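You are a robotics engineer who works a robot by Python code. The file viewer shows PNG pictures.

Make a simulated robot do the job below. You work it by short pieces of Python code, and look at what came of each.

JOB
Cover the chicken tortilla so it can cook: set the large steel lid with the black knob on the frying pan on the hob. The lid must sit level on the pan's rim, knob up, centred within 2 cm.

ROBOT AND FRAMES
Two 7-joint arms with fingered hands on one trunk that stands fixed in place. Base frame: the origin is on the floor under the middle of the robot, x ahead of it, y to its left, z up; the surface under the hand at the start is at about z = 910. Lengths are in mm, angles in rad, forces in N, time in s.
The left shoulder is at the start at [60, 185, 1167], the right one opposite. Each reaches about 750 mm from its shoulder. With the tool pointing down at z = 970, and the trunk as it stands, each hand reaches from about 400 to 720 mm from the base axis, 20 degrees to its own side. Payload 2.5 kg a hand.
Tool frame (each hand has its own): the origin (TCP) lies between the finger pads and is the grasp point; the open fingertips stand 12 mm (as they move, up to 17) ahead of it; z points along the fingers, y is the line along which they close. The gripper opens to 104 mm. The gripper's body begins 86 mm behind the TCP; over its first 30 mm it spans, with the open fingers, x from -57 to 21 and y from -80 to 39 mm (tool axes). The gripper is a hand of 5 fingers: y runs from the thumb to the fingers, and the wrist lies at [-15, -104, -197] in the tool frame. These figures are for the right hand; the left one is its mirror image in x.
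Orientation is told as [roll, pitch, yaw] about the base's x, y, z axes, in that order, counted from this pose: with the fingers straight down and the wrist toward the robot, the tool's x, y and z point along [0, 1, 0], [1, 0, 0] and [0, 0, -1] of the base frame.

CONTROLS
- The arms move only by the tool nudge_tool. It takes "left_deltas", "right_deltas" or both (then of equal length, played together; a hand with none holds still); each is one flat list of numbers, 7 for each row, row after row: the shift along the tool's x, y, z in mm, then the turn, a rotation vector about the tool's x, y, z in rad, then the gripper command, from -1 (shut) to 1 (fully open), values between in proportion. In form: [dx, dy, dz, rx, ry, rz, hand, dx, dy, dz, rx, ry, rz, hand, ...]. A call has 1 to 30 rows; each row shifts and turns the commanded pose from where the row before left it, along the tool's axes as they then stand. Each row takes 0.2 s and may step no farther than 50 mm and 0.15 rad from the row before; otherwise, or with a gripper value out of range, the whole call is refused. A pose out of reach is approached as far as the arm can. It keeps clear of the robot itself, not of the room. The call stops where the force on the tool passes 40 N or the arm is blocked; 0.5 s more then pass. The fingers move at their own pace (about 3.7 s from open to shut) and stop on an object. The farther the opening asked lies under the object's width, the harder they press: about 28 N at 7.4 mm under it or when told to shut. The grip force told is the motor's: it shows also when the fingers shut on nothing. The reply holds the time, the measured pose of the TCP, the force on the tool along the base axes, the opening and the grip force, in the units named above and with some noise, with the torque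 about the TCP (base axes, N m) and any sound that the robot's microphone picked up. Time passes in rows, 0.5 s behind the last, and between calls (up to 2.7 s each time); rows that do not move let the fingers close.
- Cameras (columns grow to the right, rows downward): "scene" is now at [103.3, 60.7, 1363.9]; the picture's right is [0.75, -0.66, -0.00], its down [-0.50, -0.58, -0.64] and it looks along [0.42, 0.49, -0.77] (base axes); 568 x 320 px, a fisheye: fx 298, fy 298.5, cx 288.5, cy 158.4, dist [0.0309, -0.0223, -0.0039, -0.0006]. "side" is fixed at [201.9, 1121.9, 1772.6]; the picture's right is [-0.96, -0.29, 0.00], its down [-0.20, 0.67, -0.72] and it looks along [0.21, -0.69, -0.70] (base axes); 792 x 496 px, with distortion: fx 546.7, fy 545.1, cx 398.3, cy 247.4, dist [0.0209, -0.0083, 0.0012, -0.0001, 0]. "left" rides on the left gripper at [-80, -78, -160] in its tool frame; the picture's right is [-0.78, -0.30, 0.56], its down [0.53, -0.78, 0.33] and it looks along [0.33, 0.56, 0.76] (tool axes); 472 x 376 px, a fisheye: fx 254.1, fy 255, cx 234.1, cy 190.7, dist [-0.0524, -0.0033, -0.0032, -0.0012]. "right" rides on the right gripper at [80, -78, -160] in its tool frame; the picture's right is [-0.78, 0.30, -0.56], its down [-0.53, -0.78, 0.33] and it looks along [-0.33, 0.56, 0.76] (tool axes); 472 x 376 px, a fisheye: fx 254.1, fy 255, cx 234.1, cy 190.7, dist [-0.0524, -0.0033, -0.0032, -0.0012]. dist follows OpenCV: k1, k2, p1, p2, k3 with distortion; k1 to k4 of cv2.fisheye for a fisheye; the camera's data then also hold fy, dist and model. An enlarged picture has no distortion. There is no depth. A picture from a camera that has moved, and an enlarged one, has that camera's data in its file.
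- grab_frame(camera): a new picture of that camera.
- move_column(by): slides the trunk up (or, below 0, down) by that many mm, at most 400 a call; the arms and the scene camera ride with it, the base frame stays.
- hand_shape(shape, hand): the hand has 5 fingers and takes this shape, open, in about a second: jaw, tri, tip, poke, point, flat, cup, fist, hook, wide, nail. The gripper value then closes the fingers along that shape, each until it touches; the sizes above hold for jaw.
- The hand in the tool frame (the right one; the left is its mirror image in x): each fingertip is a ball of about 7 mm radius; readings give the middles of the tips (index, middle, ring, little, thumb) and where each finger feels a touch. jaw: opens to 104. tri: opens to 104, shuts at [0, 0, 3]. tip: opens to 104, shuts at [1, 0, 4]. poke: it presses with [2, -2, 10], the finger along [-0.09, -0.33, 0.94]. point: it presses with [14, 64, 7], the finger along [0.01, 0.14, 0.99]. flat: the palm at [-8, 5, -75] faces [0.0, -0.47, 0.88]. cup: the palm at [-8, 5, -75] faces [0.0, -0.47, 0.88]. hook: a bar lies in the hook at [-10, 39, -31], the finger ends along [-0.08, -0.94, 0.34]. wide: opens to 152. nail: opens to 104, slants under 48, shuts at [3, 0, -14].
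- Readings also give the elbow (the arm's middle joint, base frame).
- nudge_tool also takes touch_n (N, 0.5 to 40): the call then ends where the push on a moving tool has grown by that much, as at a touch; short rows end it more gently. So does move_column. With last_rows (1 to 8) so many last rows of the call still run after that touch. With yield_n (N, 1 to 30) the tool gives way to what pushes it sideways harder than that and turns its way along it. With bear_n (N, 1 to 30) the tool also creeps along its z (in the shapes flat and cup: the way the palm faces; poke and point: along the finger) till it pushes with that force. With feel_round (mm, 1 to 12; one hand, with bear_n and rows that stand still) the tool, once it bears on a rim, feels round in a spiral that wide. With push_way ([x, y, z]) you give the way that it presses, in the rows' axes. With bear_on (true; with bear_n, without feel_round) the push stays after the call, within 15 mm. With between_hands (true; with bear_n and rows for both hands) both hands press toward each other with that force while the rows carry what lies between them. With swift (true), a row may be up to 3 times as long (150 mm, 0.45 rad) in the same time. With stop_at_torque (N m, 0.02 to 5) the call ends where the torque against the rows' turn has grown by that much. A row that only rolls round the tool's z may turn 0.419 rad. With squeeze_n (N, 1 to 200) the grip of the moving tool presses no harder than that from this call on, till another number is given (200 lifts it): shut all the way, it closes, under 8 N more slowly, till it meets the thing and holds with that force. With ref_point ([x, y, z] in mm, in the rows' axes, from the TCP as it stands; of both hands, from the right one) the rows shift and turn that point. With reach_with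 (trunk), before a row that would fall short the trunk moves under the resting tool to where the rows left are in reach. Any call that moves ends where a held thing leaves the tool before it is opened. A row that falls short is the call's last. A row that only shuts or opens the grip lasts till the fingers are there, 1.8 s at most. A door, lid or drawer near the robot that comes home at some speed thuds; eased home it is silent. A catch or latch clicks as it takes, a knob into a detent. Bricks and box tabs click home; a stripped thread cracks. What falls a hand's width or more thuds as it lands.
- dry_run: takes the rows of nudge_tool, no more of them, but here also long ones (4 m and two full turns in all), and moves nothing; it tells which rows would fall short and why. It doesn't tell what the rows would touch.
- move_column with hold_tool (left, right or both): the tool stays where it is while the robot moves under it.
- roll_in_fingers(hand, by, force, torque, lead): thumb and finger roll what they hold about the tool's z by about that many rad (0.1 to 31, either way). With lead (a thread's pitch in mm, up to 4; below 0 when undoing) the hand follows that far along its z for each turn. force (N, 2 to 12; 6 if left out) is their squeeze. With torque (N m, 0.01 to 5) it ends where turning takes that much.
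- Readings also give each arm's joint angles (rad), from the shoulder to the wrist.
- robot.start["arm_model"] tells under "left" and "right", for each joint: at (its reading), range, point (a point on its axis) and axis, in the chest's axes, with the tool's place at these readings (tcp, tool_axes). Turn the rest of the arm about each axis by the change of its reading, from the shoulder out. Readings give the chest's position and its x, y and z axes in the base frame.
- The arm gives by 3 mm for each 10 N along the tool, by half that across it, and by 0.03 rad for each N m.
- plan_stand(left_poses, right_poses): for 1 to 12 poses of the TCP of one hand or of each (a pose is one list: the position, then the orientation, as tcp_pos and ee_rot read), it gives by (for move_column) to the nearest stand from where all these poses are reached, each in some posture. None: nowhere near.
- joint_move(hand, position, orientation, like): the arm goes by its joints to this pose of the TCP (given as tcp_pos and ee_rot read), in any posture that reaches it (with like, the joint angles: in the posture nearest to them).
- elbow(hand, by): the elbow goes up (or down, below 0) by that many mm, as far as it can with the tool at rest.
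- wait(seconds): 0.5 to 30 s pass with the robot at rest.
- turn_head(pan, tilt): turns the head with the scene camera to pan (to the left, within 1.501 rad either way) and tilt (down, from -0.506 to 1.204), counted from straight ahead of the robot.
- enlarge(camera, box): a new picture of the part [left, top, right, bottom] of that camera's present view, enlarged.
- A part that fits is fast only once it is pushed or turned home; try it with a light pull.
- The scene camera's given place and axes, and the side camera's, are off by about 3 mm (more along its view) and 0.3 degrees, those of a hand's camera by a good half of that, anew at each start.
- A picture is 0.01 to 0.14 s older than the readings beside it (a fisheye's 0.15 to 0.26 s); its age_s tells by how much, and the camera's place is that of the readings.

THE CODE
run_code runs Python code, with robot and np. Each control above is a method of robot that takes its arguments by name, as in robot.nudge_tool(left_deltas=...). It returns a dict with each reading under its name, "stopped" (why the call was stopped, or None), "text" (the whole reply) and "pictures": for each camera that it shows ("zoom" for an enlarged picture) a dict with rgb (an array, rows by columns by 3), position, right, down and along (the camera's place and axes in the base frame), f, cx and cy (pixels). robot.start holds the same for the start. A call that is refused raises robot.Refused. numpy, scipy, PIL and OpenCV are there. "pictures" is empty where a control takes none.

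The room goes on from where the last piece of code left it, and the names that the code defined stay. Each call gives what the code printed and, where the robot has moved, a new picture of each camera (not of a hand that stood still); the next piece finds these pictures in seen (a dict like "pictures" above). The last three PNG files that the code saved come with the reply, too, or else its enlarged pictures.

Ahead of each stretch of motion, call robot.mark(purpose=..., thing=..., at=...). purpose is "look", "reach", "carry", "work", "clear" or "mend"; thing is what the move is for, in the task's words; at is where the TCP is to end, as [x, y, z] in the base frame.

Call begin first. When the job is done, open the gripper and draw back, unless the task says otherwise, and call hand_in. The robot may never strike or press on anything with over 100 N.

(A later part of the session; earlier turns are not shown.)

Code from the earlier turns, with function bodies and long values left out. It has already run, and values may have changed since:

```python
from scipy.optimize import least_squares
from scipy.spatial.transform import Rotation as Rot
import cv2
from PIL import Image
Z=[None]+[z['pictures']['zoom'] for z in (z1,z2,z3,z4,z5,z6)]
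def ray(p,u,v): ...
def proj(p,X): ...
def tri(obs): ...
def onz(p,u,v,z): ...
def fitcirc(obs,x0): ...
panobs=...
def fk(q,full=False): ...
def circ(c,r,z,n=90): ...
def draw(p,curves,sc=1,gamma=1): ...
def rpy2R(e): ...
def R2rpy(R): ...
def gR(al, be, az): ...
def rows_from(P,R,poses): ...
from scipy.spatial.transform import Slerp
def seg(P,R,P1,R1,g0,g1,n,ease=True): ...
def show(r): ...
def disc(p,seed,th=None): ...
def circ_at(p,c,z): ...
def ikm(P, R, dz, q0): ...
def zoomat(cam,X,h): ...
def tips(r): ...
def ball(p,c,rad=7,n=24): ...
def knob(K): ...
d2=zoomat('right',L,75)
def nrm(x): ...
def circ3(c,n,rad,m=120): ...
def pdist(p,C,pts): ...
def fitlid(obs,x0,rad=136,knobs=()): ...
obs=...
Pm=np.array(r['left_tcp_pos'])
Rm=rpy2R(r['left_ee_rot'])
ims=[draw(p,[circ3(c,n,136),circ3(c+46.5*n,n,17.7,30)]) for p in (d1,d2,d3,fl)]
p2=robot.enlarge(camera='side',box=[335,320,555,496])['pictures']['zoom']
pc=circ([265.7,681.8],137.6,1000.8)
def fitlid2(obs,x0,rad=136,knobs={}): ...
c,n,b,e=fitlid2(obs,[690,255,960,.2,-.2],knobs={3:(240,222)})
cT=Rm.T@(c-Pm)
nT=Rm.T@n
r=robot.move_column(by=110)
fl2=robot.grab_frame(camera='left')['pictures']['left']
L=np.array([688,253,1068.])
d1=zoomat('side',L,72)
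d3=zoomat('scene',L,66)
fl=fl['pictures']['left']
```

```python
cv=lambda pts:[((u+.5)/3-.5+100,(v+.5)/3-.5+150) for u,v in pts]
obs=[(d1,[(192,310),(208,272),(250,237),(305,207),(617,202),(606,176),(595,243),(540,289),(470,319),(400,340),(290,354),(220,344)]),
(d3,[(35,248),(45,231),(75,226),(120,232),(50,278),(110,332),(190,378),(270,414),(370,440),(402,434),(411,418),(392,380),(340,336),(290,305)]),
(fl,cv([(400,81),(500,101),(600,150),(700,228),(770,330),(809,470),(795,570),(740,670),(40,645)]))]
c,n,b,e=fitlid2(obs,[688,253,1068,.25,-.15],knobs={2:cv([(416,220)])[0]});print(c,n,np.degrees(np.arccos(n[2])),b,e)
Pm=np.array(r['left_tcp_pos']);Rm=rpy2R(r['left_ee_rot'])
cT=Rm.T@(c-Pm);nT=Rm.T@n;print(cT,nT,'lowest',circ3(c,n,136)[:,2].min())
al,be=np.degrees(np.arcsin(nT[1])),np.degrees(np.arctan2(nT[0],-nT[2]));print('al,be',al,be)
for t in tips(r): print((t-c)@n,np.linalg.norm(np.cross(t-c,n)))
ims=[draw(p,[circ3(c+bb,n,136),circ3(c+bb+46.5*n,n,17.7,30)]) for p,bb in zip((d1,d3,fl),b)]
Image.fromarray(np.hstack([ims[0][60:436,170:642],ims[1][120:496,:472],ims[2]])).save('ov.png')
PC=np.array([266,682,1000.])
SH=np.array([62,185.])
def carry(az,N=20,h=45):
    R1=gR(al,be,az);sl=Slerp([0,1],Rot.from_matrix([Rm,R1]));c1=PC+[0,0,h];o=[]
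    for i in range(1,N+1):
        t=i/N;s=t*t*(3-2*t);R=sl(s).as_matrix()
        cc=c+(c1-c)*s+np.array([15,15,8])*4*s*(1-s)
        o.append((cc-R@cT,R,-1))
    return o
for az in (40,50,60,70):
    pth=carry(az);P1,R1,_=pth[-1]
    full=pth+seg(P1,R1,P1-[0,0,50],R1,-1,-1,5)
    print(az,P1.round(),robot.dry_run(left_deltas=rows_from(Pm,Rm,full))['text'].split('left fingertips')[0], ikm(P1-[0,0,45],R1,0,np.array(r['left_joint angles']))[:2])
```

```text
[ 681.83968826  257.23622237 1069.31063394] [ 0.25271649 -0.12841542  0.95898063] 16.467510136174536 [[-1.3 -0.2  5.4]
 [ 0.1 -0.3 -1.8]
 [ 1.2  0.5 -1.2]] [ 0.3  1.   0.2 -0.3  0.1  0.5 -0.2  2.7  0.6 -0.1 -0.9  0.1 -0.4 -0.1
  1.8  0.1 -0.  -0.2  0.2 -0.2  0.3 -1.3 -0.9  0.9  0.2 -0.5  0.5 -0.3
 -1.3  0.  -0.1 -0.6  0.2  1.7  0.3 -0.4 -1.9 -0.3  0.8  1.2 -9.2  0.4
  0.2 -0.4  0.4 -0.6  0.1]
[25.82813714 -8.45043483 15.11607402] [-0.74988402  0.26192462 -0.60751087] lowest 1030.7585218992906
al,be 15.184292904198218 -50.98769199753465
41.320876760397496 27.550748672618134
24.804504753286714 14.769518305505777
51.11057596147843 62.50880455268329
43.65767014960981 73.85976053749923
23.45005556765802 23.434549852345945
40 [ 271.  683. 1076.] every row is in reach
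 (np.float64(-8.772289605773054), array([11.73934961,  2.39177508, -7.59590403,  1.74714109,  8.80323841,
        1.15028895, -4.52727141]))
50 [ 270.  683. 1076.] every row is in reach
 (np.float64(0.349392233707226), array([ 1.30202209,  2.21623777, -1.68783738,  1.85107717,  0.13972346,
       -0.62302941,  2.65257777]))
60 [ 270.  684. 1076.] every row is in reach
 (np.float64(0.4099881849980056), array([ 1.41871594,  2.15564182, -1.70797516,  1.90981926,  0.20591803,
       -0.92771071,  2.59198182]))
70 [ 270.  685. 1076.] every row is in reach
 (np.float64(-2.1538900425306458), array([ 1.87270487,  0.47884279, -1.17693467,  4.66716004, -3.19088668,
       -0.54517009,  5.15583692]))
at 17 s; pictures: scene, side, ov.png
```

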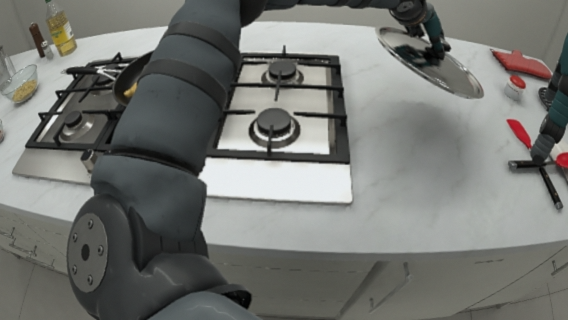

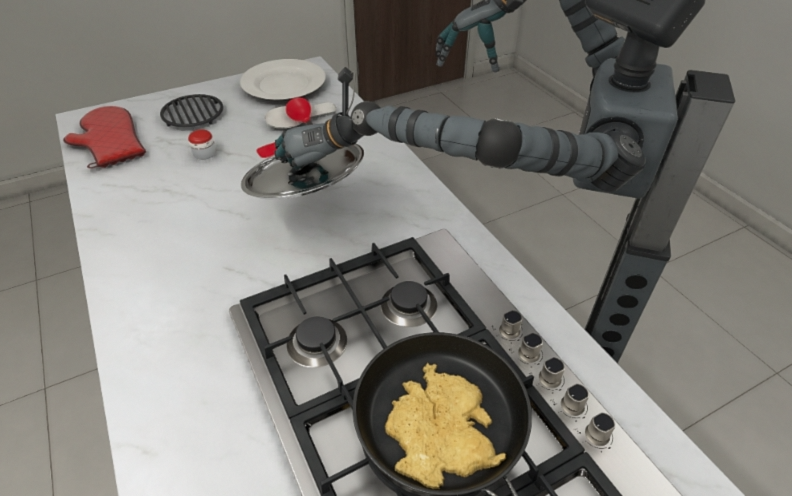

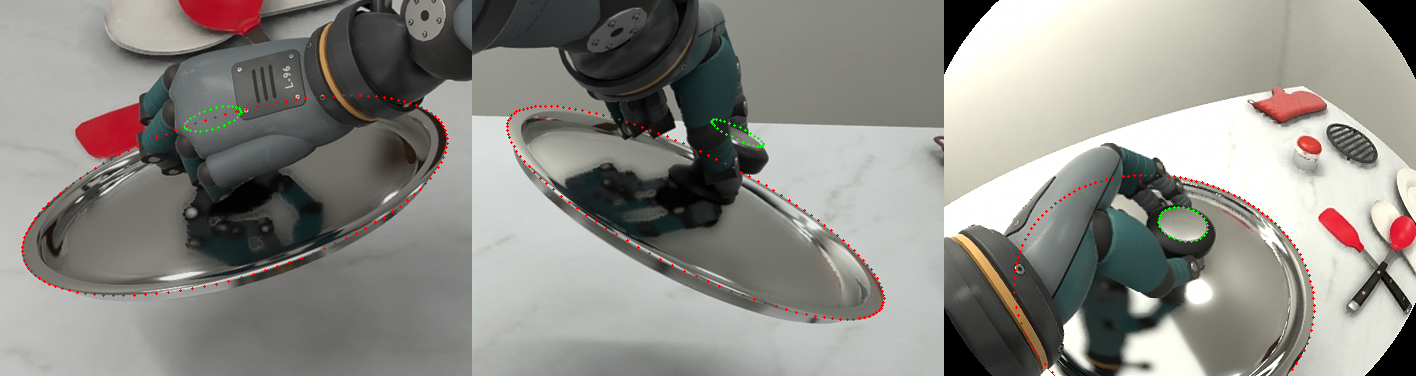

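```python
pth=carry(52,N=21,h=50)
rows=rows_from(Pm,Rm,pth);A=np.array(rows).reshape(-1,7);print(np.linalg.norm(A[:,:3],axis=1).max(),np.linalg.norm(A[:,3:6],axis=1).max())
d=robot.dry_run(left_deltas=rows);print(d['text'])
if 'every row is in reach' in d['text']:
    robot.mark(purpose='carry',thing='large steel lid with the black knob',at=[270.,683.,1033.])
    r=robot.nudge_tool(left_deltas=rows);show(r);print(pth[-1][0],R2rpy(pth[-1][1]))
    e1=robot.enlarge(camera='side',box=[325,290,565,496])['pictures']['zoom']
    e2=robot.enlarge(camera='scene',box=[90,5,245,130])['pictures']['zoom']
```

```text
43.24748347145601 0.08271184143730403
every row is in reach
left fingertips at the last pose, as now bent (base frame): [[272.0, 708.0, 1092.0], [262.0, 697.0, 1075.0], [206.0, 659.0, 1101.0], [196.0, 656.0, 1094.0], [276.0, 662.0, 1075.0]]
stopped: None
  time 22.8
  left_tcp_pos [269.1, 683.1, 1078.9]
  left_ee_rot [-0.891, -0.267, 1.803]
  left_force [0.0, 0.5, -4.9]
  left_ft_torque [0.04, -0.02, 0.0]
  left_finger_gap 27.5
  left_grip_force 28.0
  left_shape tri
  left_fingertips [[-9.2, 24.3, 3.6], [8.0, 11.9, 3.6], [24.5, -4.1, -65.5], [37.2, -6.4, -69.9], [-0.9, -22.5, 1.8]]
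  left_touch [[-9.0, 21.0, 1.8], [5.4, 10.9, 1.8], None, None, [-0.4, -23.6, -2.6]]
  left_joint angles [-0.545, 0.791, 1.312, 1.894, 0.442, -1.114, 1.365]
  left_elbow [-28.6, 391.1, 1011.1]
  left joints allow a turn about the tool's z of [0.698, -2.443]
  chest position [3.1, 4.8, 1166.3]
[ 270.29849518  683.43409749 1080.7646634 ] [-0.8899031  -0.26501591  1.80296018]
at 23 s; pictures: scene, left, side, 109_zoom.png, 110_zoom.png
```

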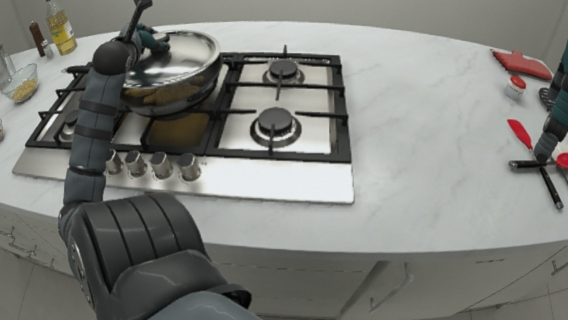

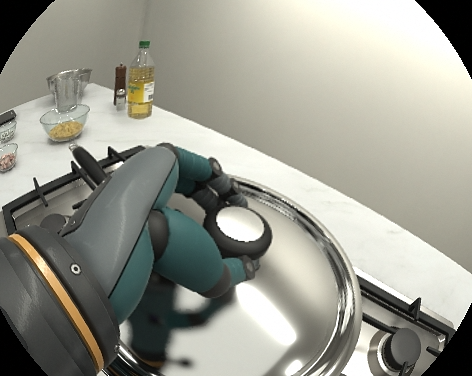

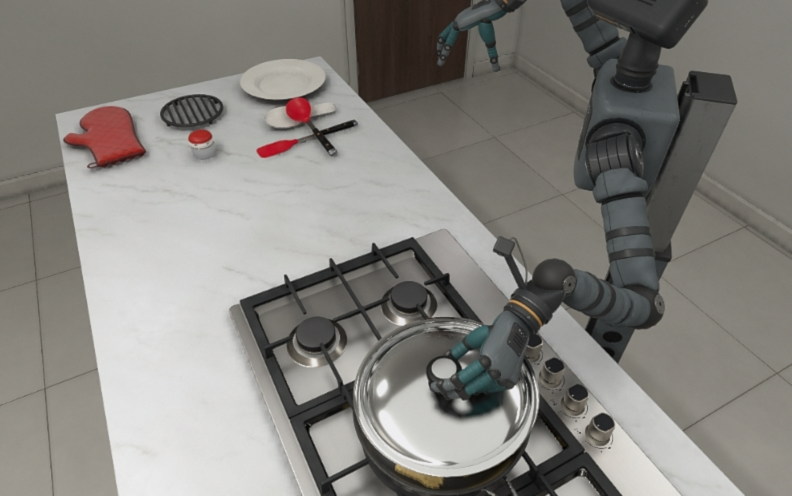

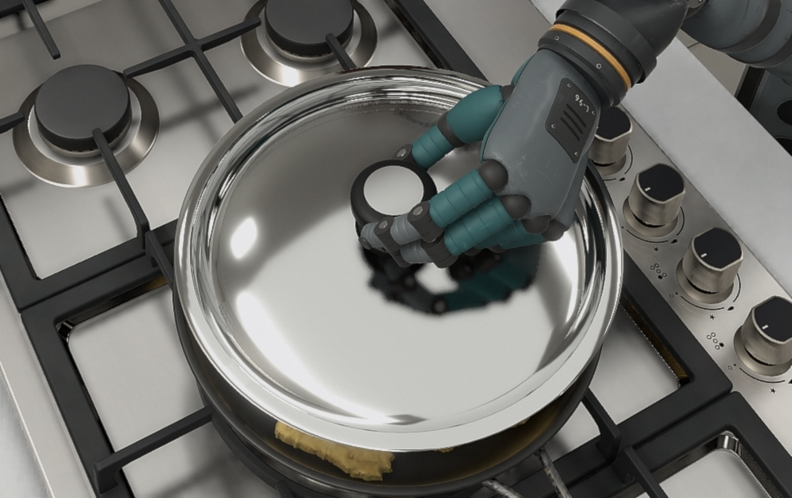

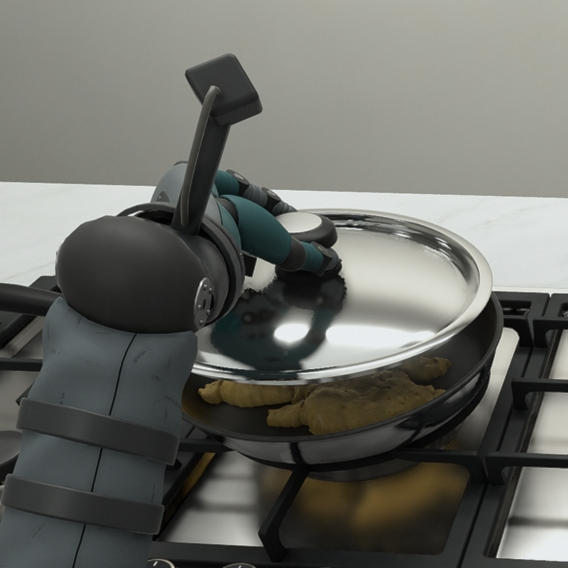

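```python
fl=robot.grab_frame(camera='left')['pictures']['left']
obs=[(e1,[(174,262),(187,196),(230,130),(300,83),(390,66),(450,71),(624,255),(612,197),(605,337),(555,402),(480,441),(400,452),(300,432),(225,381),(187,324)]),
(e2,[(330,209),(400,214),(455,234),(486,260),(493,285),(481,314),(440,343),(370,370),(290,380),(220,374)])]
c,n,e=fitlid(obs,[266,682,1050,0,0],knobs=[(e1,393.5,190),(e2,299,222)]);print(c,n,np.degrees(np.arccos(n[2])),e)
c_,n_,b,e=fitlid2(obs,[266,682,1050,0,0],knobs={0:(393.5,190),1:(299,222)});print(c_,n_,np.degrees(np.arccos(n_[2])),b,e)
print(tri([(e1,393.5,190),(e2,299,222)]),tri([(e1,393.5,190),(e2,299,222),(fl,239,223)]))
pobs=[panobs[0],(e1,[(174,310),(190,368),(240,436),(520,461),(575,408),(595,371)]),(e2,[(503,320),(495,350),(460,386),(400,418),(330,437),(270,441),(210,429)])]
print(fitcirc(pobs,[266,682,1000,137]))
pf,_=fitcirc(pobs,[266,682,1000,137]);pc=circ(pf[:2],pf[3],pf[2])
ims=[draw(p,[circ3(c,n,136),circ3(c+46.5*n,n,17.7,30),pc],gamma=.7) for p in (e1,e2,fl)]
Image.fromarray(np.hstack([ims[0],ims[1][70:]])).save('ov.png')
Image.fromarray(draw(fl,[circ3(c,n,136),circ3(c+46.5*n,n,17.7,30)],sc=2)).save('fl.png')
```

```text
[ 263.60642645  679.7513621  1049.17108141] [ 0.08758657 -0.00660544  0.99613501] 5.039085531873344 [ 2.   1.1  1.5  1.9  0.6  0.8  1.6  1.9  0.5  1.4  0.3 -0.5  0.3  1.4
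  2.1  0.3  0.6 -1.5 -2.  -1.3  0.6 -0.1  1.4  0.9 -1.1 -0.4  1.1 -0.7
 -0.   0.5  1. ]
[ 264.02397946  684.98131939 1052.16145568] [ 0.09196906 -0.01869723  0.99558631] 5.385155857061415 [[-0.8 -0.4  6. ]
 [ 0.8  0.4 -6. ]] [ 0.3 -0.8  0.2  1.2 -0.2  0.1  0.   0.4 -0.7  1.1  0.2 -0.7 -0.2  0.3
  0.6 -0.3 -0.1  2.   0.3 -0.1  0.1 -0.1  1.2 -0.4 -0.4 -0.3  0.6 -1.3
  0.6  0.4 -1.4  0.3  0.1 -2.  -0.1  0.3  0.6]
(array([ 267.80971657,  677.74491194, 1095.06596306]), [array([-0.4,  0.1, -0.1]), array([ 0.4, -0.1,  0.1])]) (array([ 267.08544629,  679.69348564, 1096.52758451]), [array([-1. ,  0.7, -0.6]), array([-0.5,  1. ,  1.9]), array([ 1.5, -1.7, -1.4])])
(array([ 265.7,  682.9, 1002.8,  137.2]), array([-0.2,  0.9,  1.3,  1.3, -1.8,  0.1, -1.2,  0.5, -0. ,  0.2,  0.3,
       -0.8, -0.2,  0.7, -1.6, -0.4, -0.6, -0.3,  0.8,  1.3, -0.4]))
at 23 s; pictures: ov.png, fl.png
```

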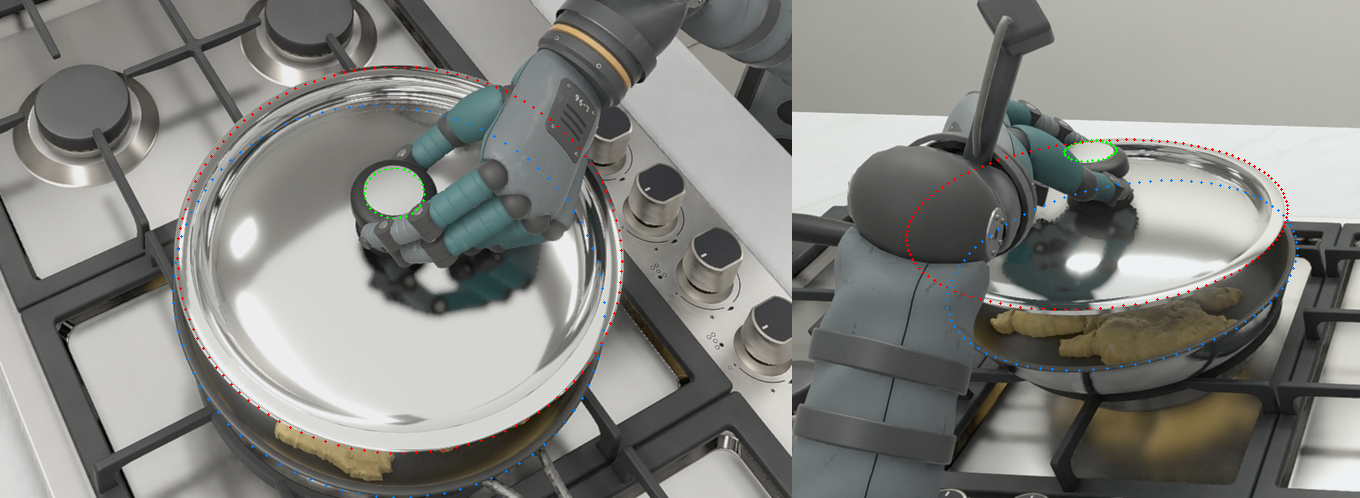

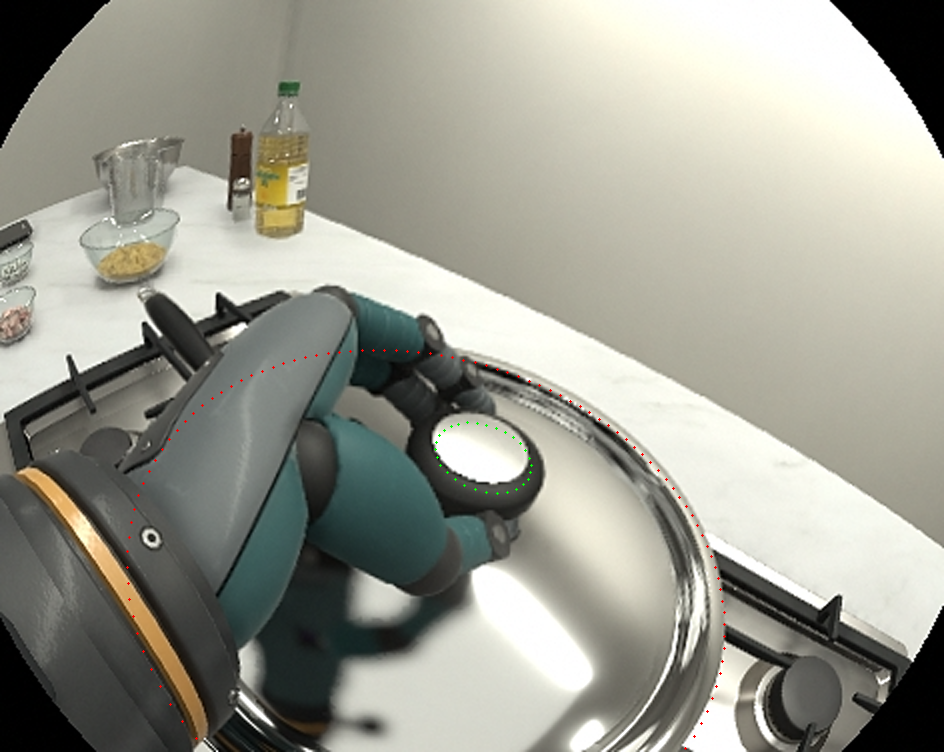

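```python
Pm=np.array(r['left_tcp_pos']);Rm=rpy2R(r['left_ee_rot'])
cT=Rm.T@(c-Pm)
ax=np.cross(n,[0,0,1]);R1=Rot.from_rotvec(ax/np.linalg.norm(ax)*np.arccos(n[2])).as_matrix()@Rm
PC=np.array([265.7,682.7,1004.5])
P1=PC+[0,0,18]-R1@cT
pth=seg(Pm,Rm,P1,R1,-1,-1,6,ease=False)+seg(P1,R1,P1-[0,0,22],R1,-1,-1,9,ease=False)
rows=rows_from(Pm,Rm,pth)
d=robot.dry_run(left_deltas=rows);print(d['text'],P1)
if 'every row is in reach' in d['text']:
    robot.mark(purpose='carry',thing='large steel lid with the black knob',at=[float(x) for x in P1-[0,0,18]])
    r=robot.nudge_tool(left_deltas=rows,touch_n=3);print(r['text'])
    e1=robot.enlarge(camera='side',box=[325,290,565,496])['pictures']['zoom']
    e2=robot.enlarge(camera='scene',box=[90,5,245,130])['pictures']['zoom']
```

```text
every row is in reach
left fingertips at the last pose, as now bent (base frame): [[271.0, 710.0, 1044.0], [263.0, 699.0, 1028.0], [204.0, 662.0, 1048.0], [194.0, 659.0, 1040.0], [276.0, 666.0, 1027.0]] [ 268.5695775   686.24652958 1052.5730607 ]
time: 26.5
left_tcp_pos: [267.0, 685.0, 1036.7]
left_ee_rot: [-0.982, -0.246, 1.824]
left_force: [0.2, -0.8, -2.8]
left_ft_torque: [0.1, -0.14, -0.02]
left_finger_gap: 28.2
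left_grip_force: 28.1
left_shape: tri
left_fingertips: [[-9.2, 24.3, 3.6], [9.6, 11.5, 3.2], [24.5, -4.1, -65.5], [37.2, -6.4, -69.9], [0.9, -22.5, 1.4]]
left_touch: [[-9.1, 21.5, 2.3], [11.2, 9.4, 6.2], -, -, [0.2, -23.8, -1.7]]
left_joint angles: [-0.478, 0.646, 1.232, 1.861, 0.387, -0.915, 1.37]
left_elbow: [-29.0, 361.5, 981.5]
right_tcp_pos: [381.9, 19.8, 1238.6]
right_ee_rot: [-0.004, 0.002, 0.0]
right_force: [0.0, 0.8, 0.8]
right_ft_torque: [0.0, 0.01, 0.0]
right_finger_gap: 103.4
right_grip_force: 0.2
right_shape: jaw
right_fingertips: [[5.5, 57.8, 3.4], [-11.6, 59.2, 3.9], [-27.6, 59.0, -1.0], [-42.7, 57.5, -18.8], [-0.3, -59.0, 2.0]]
right_joint angles: [2.424, 0.281, -1.513, 1.611, -1.367, 1.674, -1.794]
right_elbow: [233.2, -240.9, 1367.5]
left joints allow a turn about the tool's z of: [0.873, -2.618]
trunk travel left (down, up): [-722.0, 128.0]
chest position: [2.9, 2.5, 1166.8]
chest axes: [[1.0, 0.0, -0.0019], [0.0, 1.0, -0.0026], [0.0019, 0.0026, 1.0]]
head pan, tilt: [0.853, 0.869]
stopped in row 15 (left hand): the force on the tool changed by as much as was asked; the commanded pose now lies on the row's line, as far along as the tool got
at 26 s; pictures: scene, left, side, 115_zoom.png, 116_zoom.png
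```

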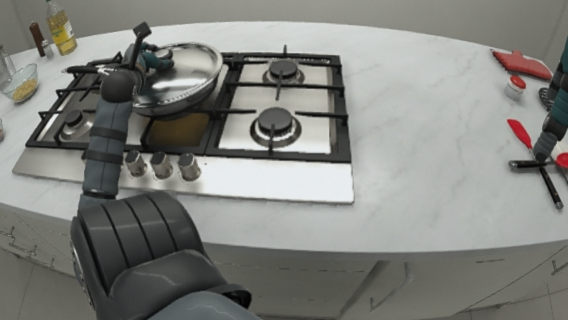

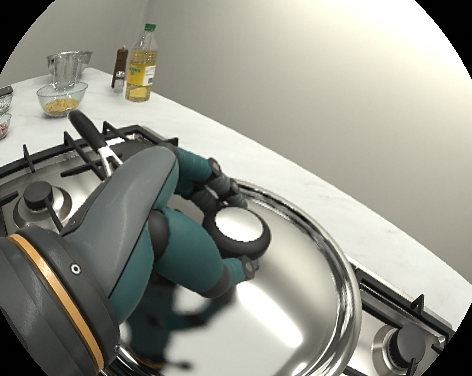

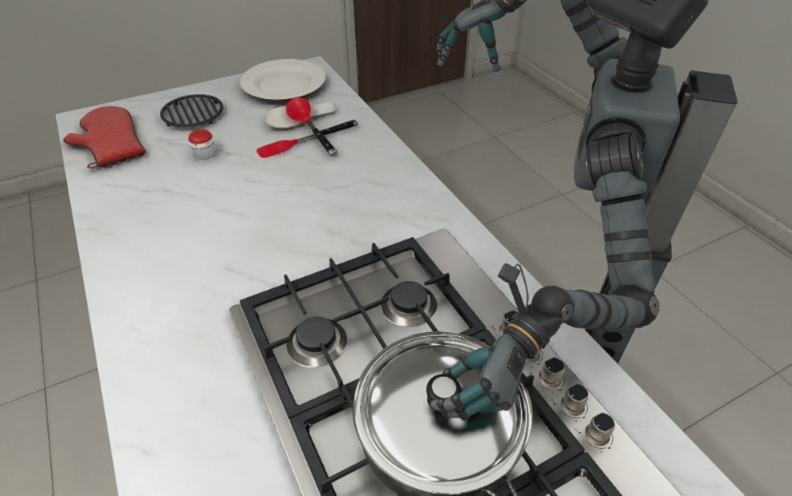

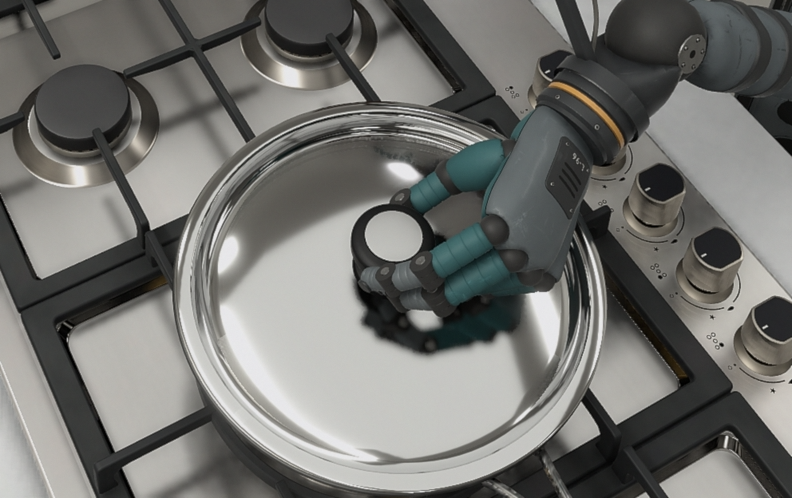

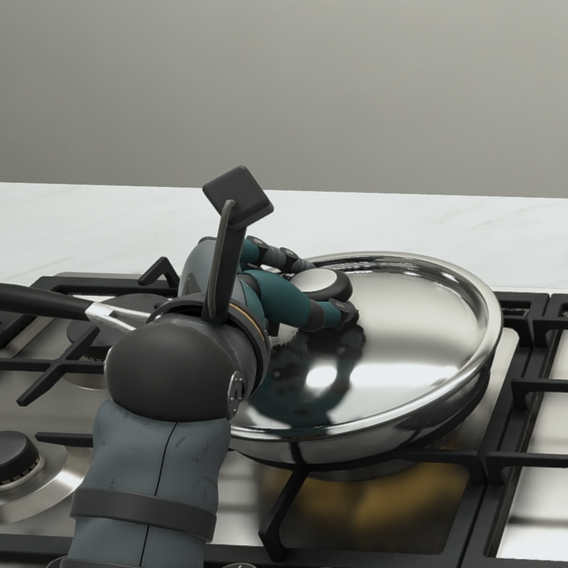

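```python
Pm=np.array(r['left_tcp_pos']);Rm=rpy2R(r['left_ee_rot'])
END=Pm+np.array([-45,-75,150])
robot.mark(purpose='clear',thing='large steel lid with the black knob',at=[float(x) for x in END])
P2=Pm-[0,0,1.2]
r=robot.nudge_tool(left_deltas=rows_from(Pm,Rm,[(P2,Rm,-1)])+[0,0,0,0,0,0,0.5]);show(r)
free=r['stopped'] is None and r['left_finger_gap']>66 and np.linalg.norm(r['left_force'])<2.5 and not any(t is not None for t in r.get('left_touch',[]))
print(free)
if free:
    Pm=np.array(r['left_tcp_pos']);pth=[]
    for i in range(1,9):
        t=i/8;s=t*t*(3-2*t);D=END-Pm
        pth.append((Pm+np.array([D[0]*s*s,D[1]*s*s,D[2]*s]),Rm,0.5+0.5*s))
    rows=rows_from(Pm,Rm,pth);d=robot.dry_run(left_deltas=rows);print(d['text'])
    if 'every row is in reach' in d['text']:
        r=robot.nudge_tool(left_deltas=rows);show(r)
e1=robot.enlarge(camera='side',box=[335,320,555,496])['pictures']['zoom']
e2=robot.enlarge(camera='scene',box=[105,30,235,125])['pictures']['zoom']
```

```text
stopped: None
  time 28.3
  left_tcp_pos [267.4, 685.3, 1036.5]
  left_ee_rot [-0.981, -0.23, 1.826]
  left_force [0.4, 1.0, 2.2]
  left_ft_torque [-0.1, -0.06, 0.03]
  left_finger_gap 83.9
  left_grip_force 0.1
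  left_shape tri
  left_fingertips [[-8.6, 46.5, 4.1], [8.8, 46.1, 4.7], [25.1, -7.5, -56.1], [36.9, -8.2, -63.0], [-2.0, -56.7, 2.3]]
  left_touch [None, None, None, None, [2.7, -62.4, 8.3]]
  left_joint angles [-0.478, 0.653, 1.234, 1.854, 0.4, -0.927, 1.372]
  left_elbow [-26.9, 363.4, 981.8]
  left joints allow a turn about the tool's z of [0.873, -2.618]
  chest position [2.7, 2.1, 1166.8]
False
at 28 s; pictures: scene, left, side, 119_zoom.png, 120_zoom.png
```

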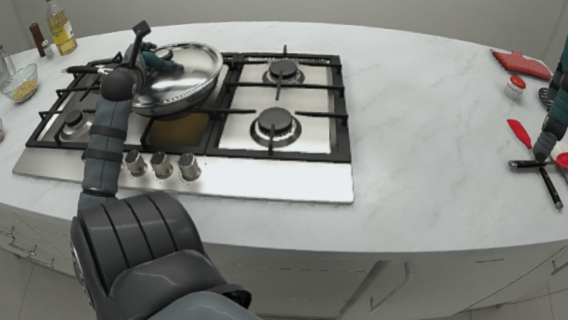

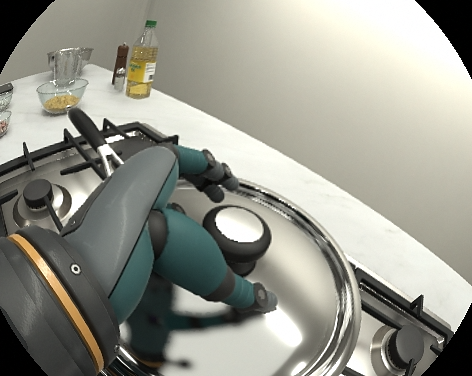

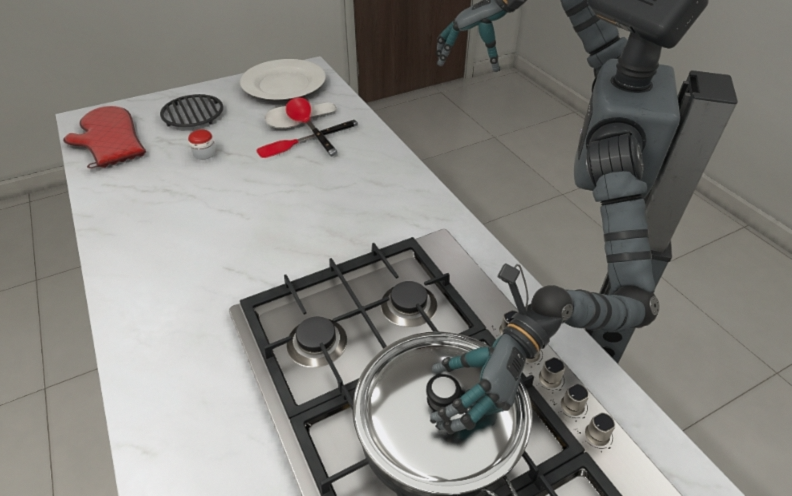

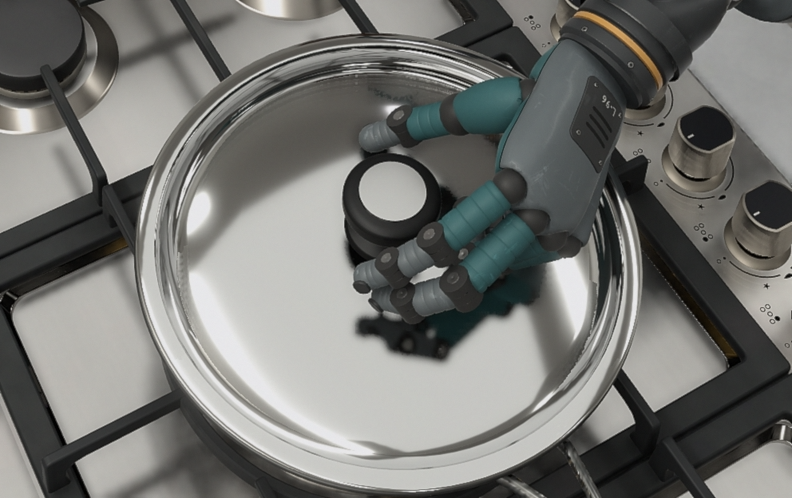

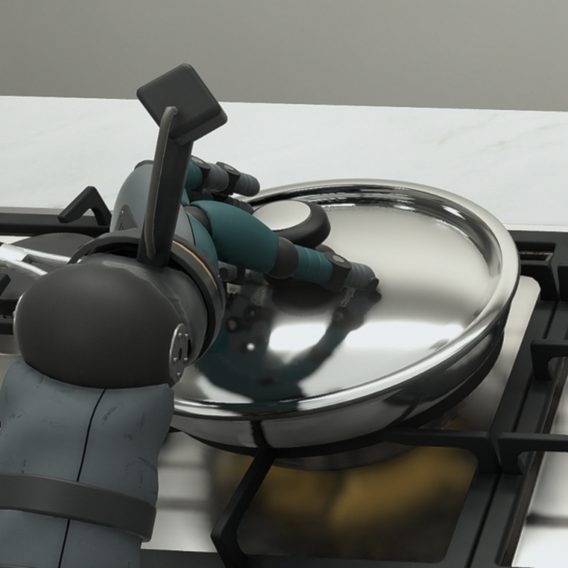

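```python
Pm=np.array(r['left_tcp_pos']);pth=[]
for i in range(1,9):
    t=i/8;s=t*t*(3-2*t);D=END-Pm
    pth.append((Pm+np.array([D[0]*s*s,D[1]*s*s,D[2]*s]),Rm,0.5 if i<3 else 1.0))
rows=rows_from(Pm,Rm,pth);d=robot.dry_run(left_deltas=rows);print(d['text'])
if 'every row is in reach' in d['text']:
    robot.mark(purpose='clear',thing='large steel lid with the black knob',at=[float(x) for x in END])
    r=robot.nudge_tool(left_deltas=rows);show(r)
e1=robot.enlarge(camera='side',box=[335,320,555,496])['pictures']['zoom']
e2=robot.enlarge(camera='scene',box=[105,30,235,125])['pictures']['zoom']
```

```text
every row is in reach
left fingertips at the last pose, as now bent (base frame): [[220.0, 658.0, 1203.0], [210.0, 658.0, 1188.0], [167.0, 588.0, 1195.0], [155.0, 586.0, 1189.0], [240.0, 559.0, 1174.0]]
stopped: None
  time 30.4
  left_tcp_pos [223.4, 611.7, 1186.3]
  left_ee_rot [-0.978, -0.234, 1.822]
  left_force [-0.4, 0.5, -0.8]
  left_ft_torque [0.0, 0.02, -0.03]
  left_finger_gap 101.5
  left_grip_force 0.0
  left_shape tri
  left_fingertips [[-9.4, 58.1, 2.9], [9.1, 58.2, 4.8], [25.1, -7.5, -56.1], [36.0, -8.1, -61.8], [0.0, -58.7, 2.6]]
  left_joint angles [-0.545, 0.867, 1.676, 2.183, 0.651, -1.552, 1.354]
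  left_elbow [-23.8, 406.4, 1034.1]
  left joints allow a turn about the tool's z of [2.967, -0.873]
  chest position [2.7, 2.0, 1166.8]
at 30 s; pictures: scene, left, side, 124_zoom.png, 125_zoom.png
```

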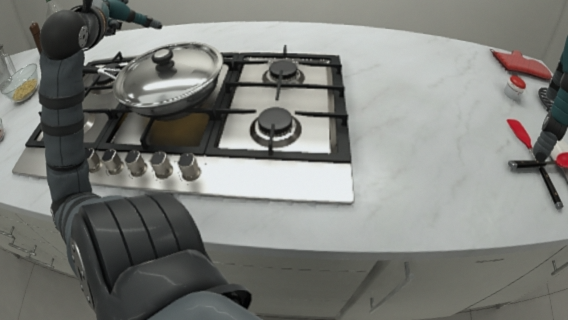

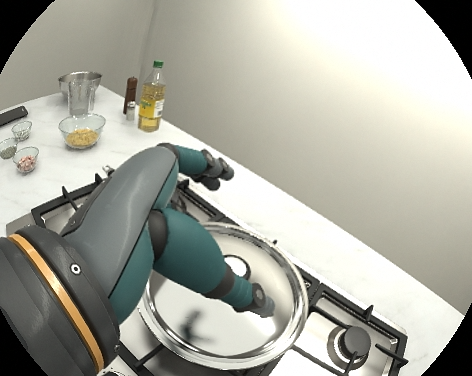

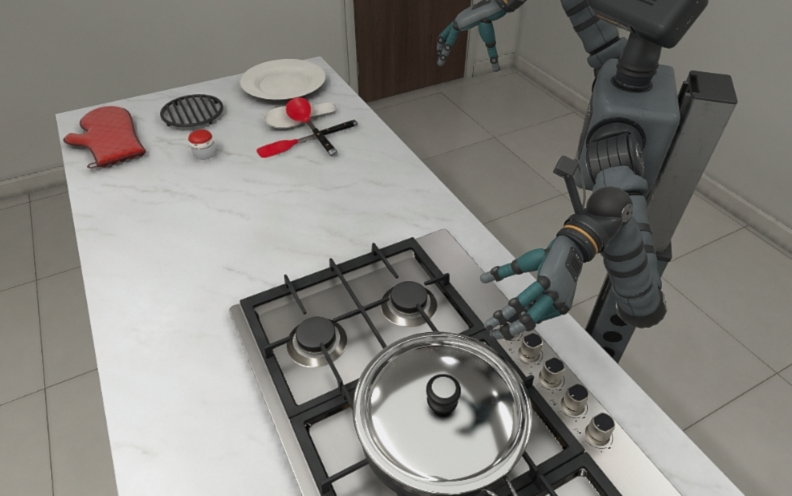

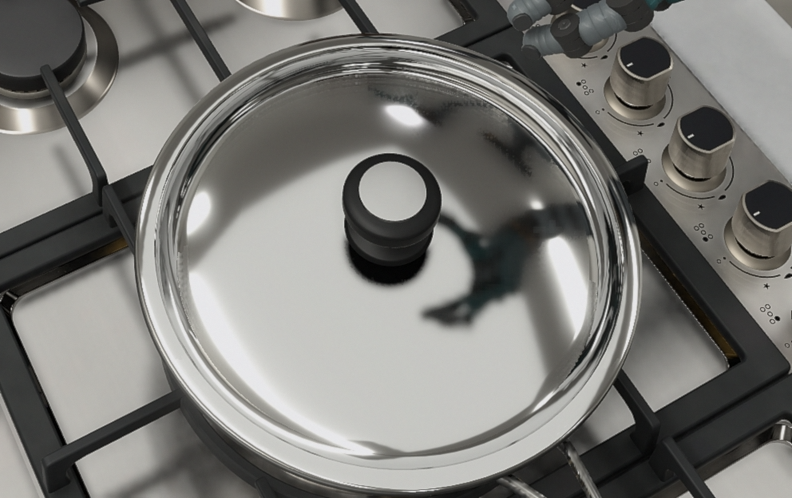

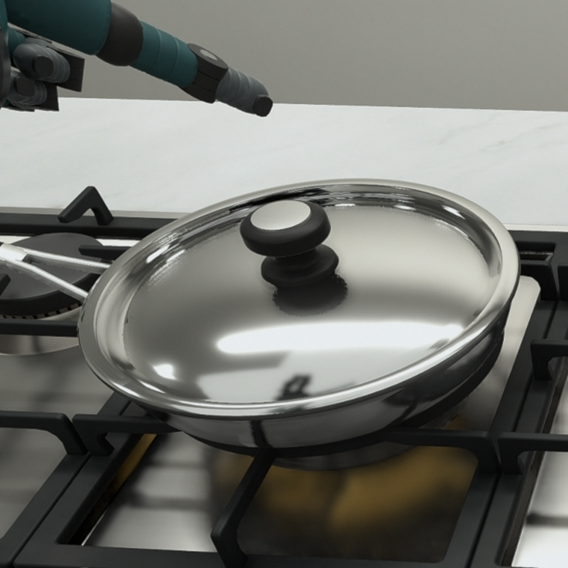

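```python
obs=[(e1,[(136,255),(641,265),(380,34),(200,101),(540,93),(185,385),(588,405),(385,489)]),
(e2,[(79,330),(519,265),(350,179),(240,417),(160,229),(450,347),(120,388),(460,197)])]
c,n,e=fitlid(obs,[266,682,1005,0,0],knobs=[(e1,392.5,191),(e2,280,215)])
print(c.round(1),'tilt',np.degrees(np.arccos(n[2])).round(2),'offset',np.linalg.norm(c[:2]-PC[:2]).round(1),e)
a=robot.start['pictures']['side']['rgb'].astype(int);b_=robot.grab_frame(camera='side')['pictures']['side']['rgb'].astype(int)
Image.fromarray(np.clip(np.abs(a-b_)*3,0,255).astype(np.uint8)).save('diff.png')
zz=robot.enlarge(camera='scene',box=[55,25,235,130])['pictures']['zoom']
Image.fromarray(np.hstack([Z[4]['rgb'],zz['rgb']])).save('cmp.png')
```

```text
[ 264.8  681.8 1005.2] tilt 0.65 offset 1.3 [ 1.7  0.7  0.2  1.  -2.   0.3 -2.7 -1.1  0.9 -0.1 -0.7  2.4  1.  -3.8
 -0.3 -2.3 -0.3  0.5 -0.3  1.7  0.3  1.4]
at 30 s; pictures: diff.png, cmp.png
```

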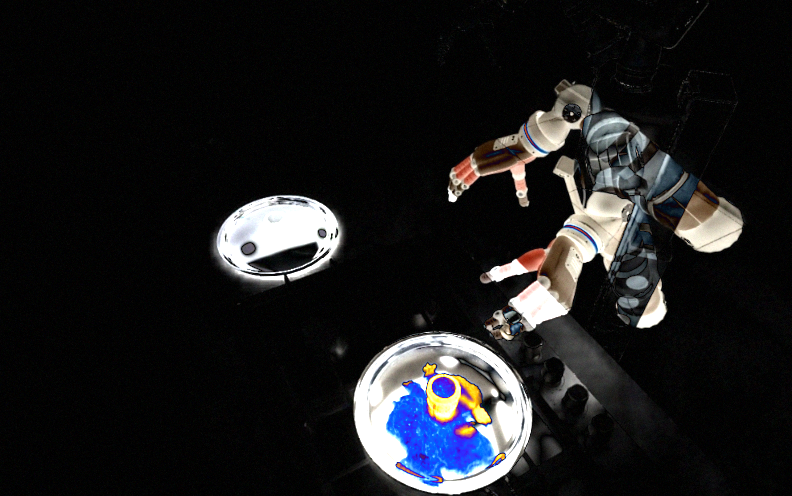

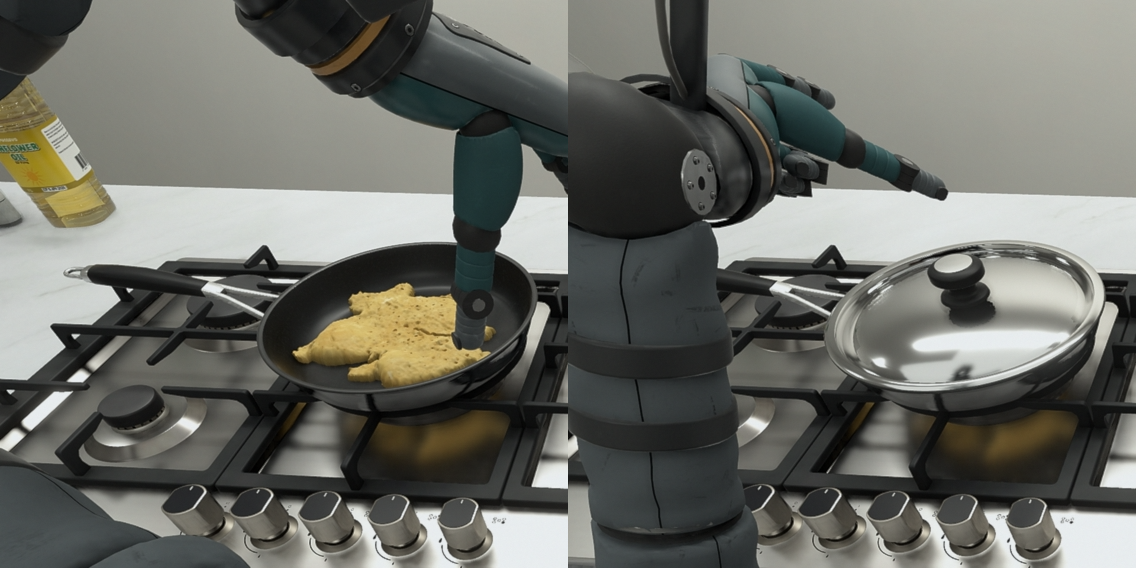

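Request:
hand_in()

```text
Handed in.
```

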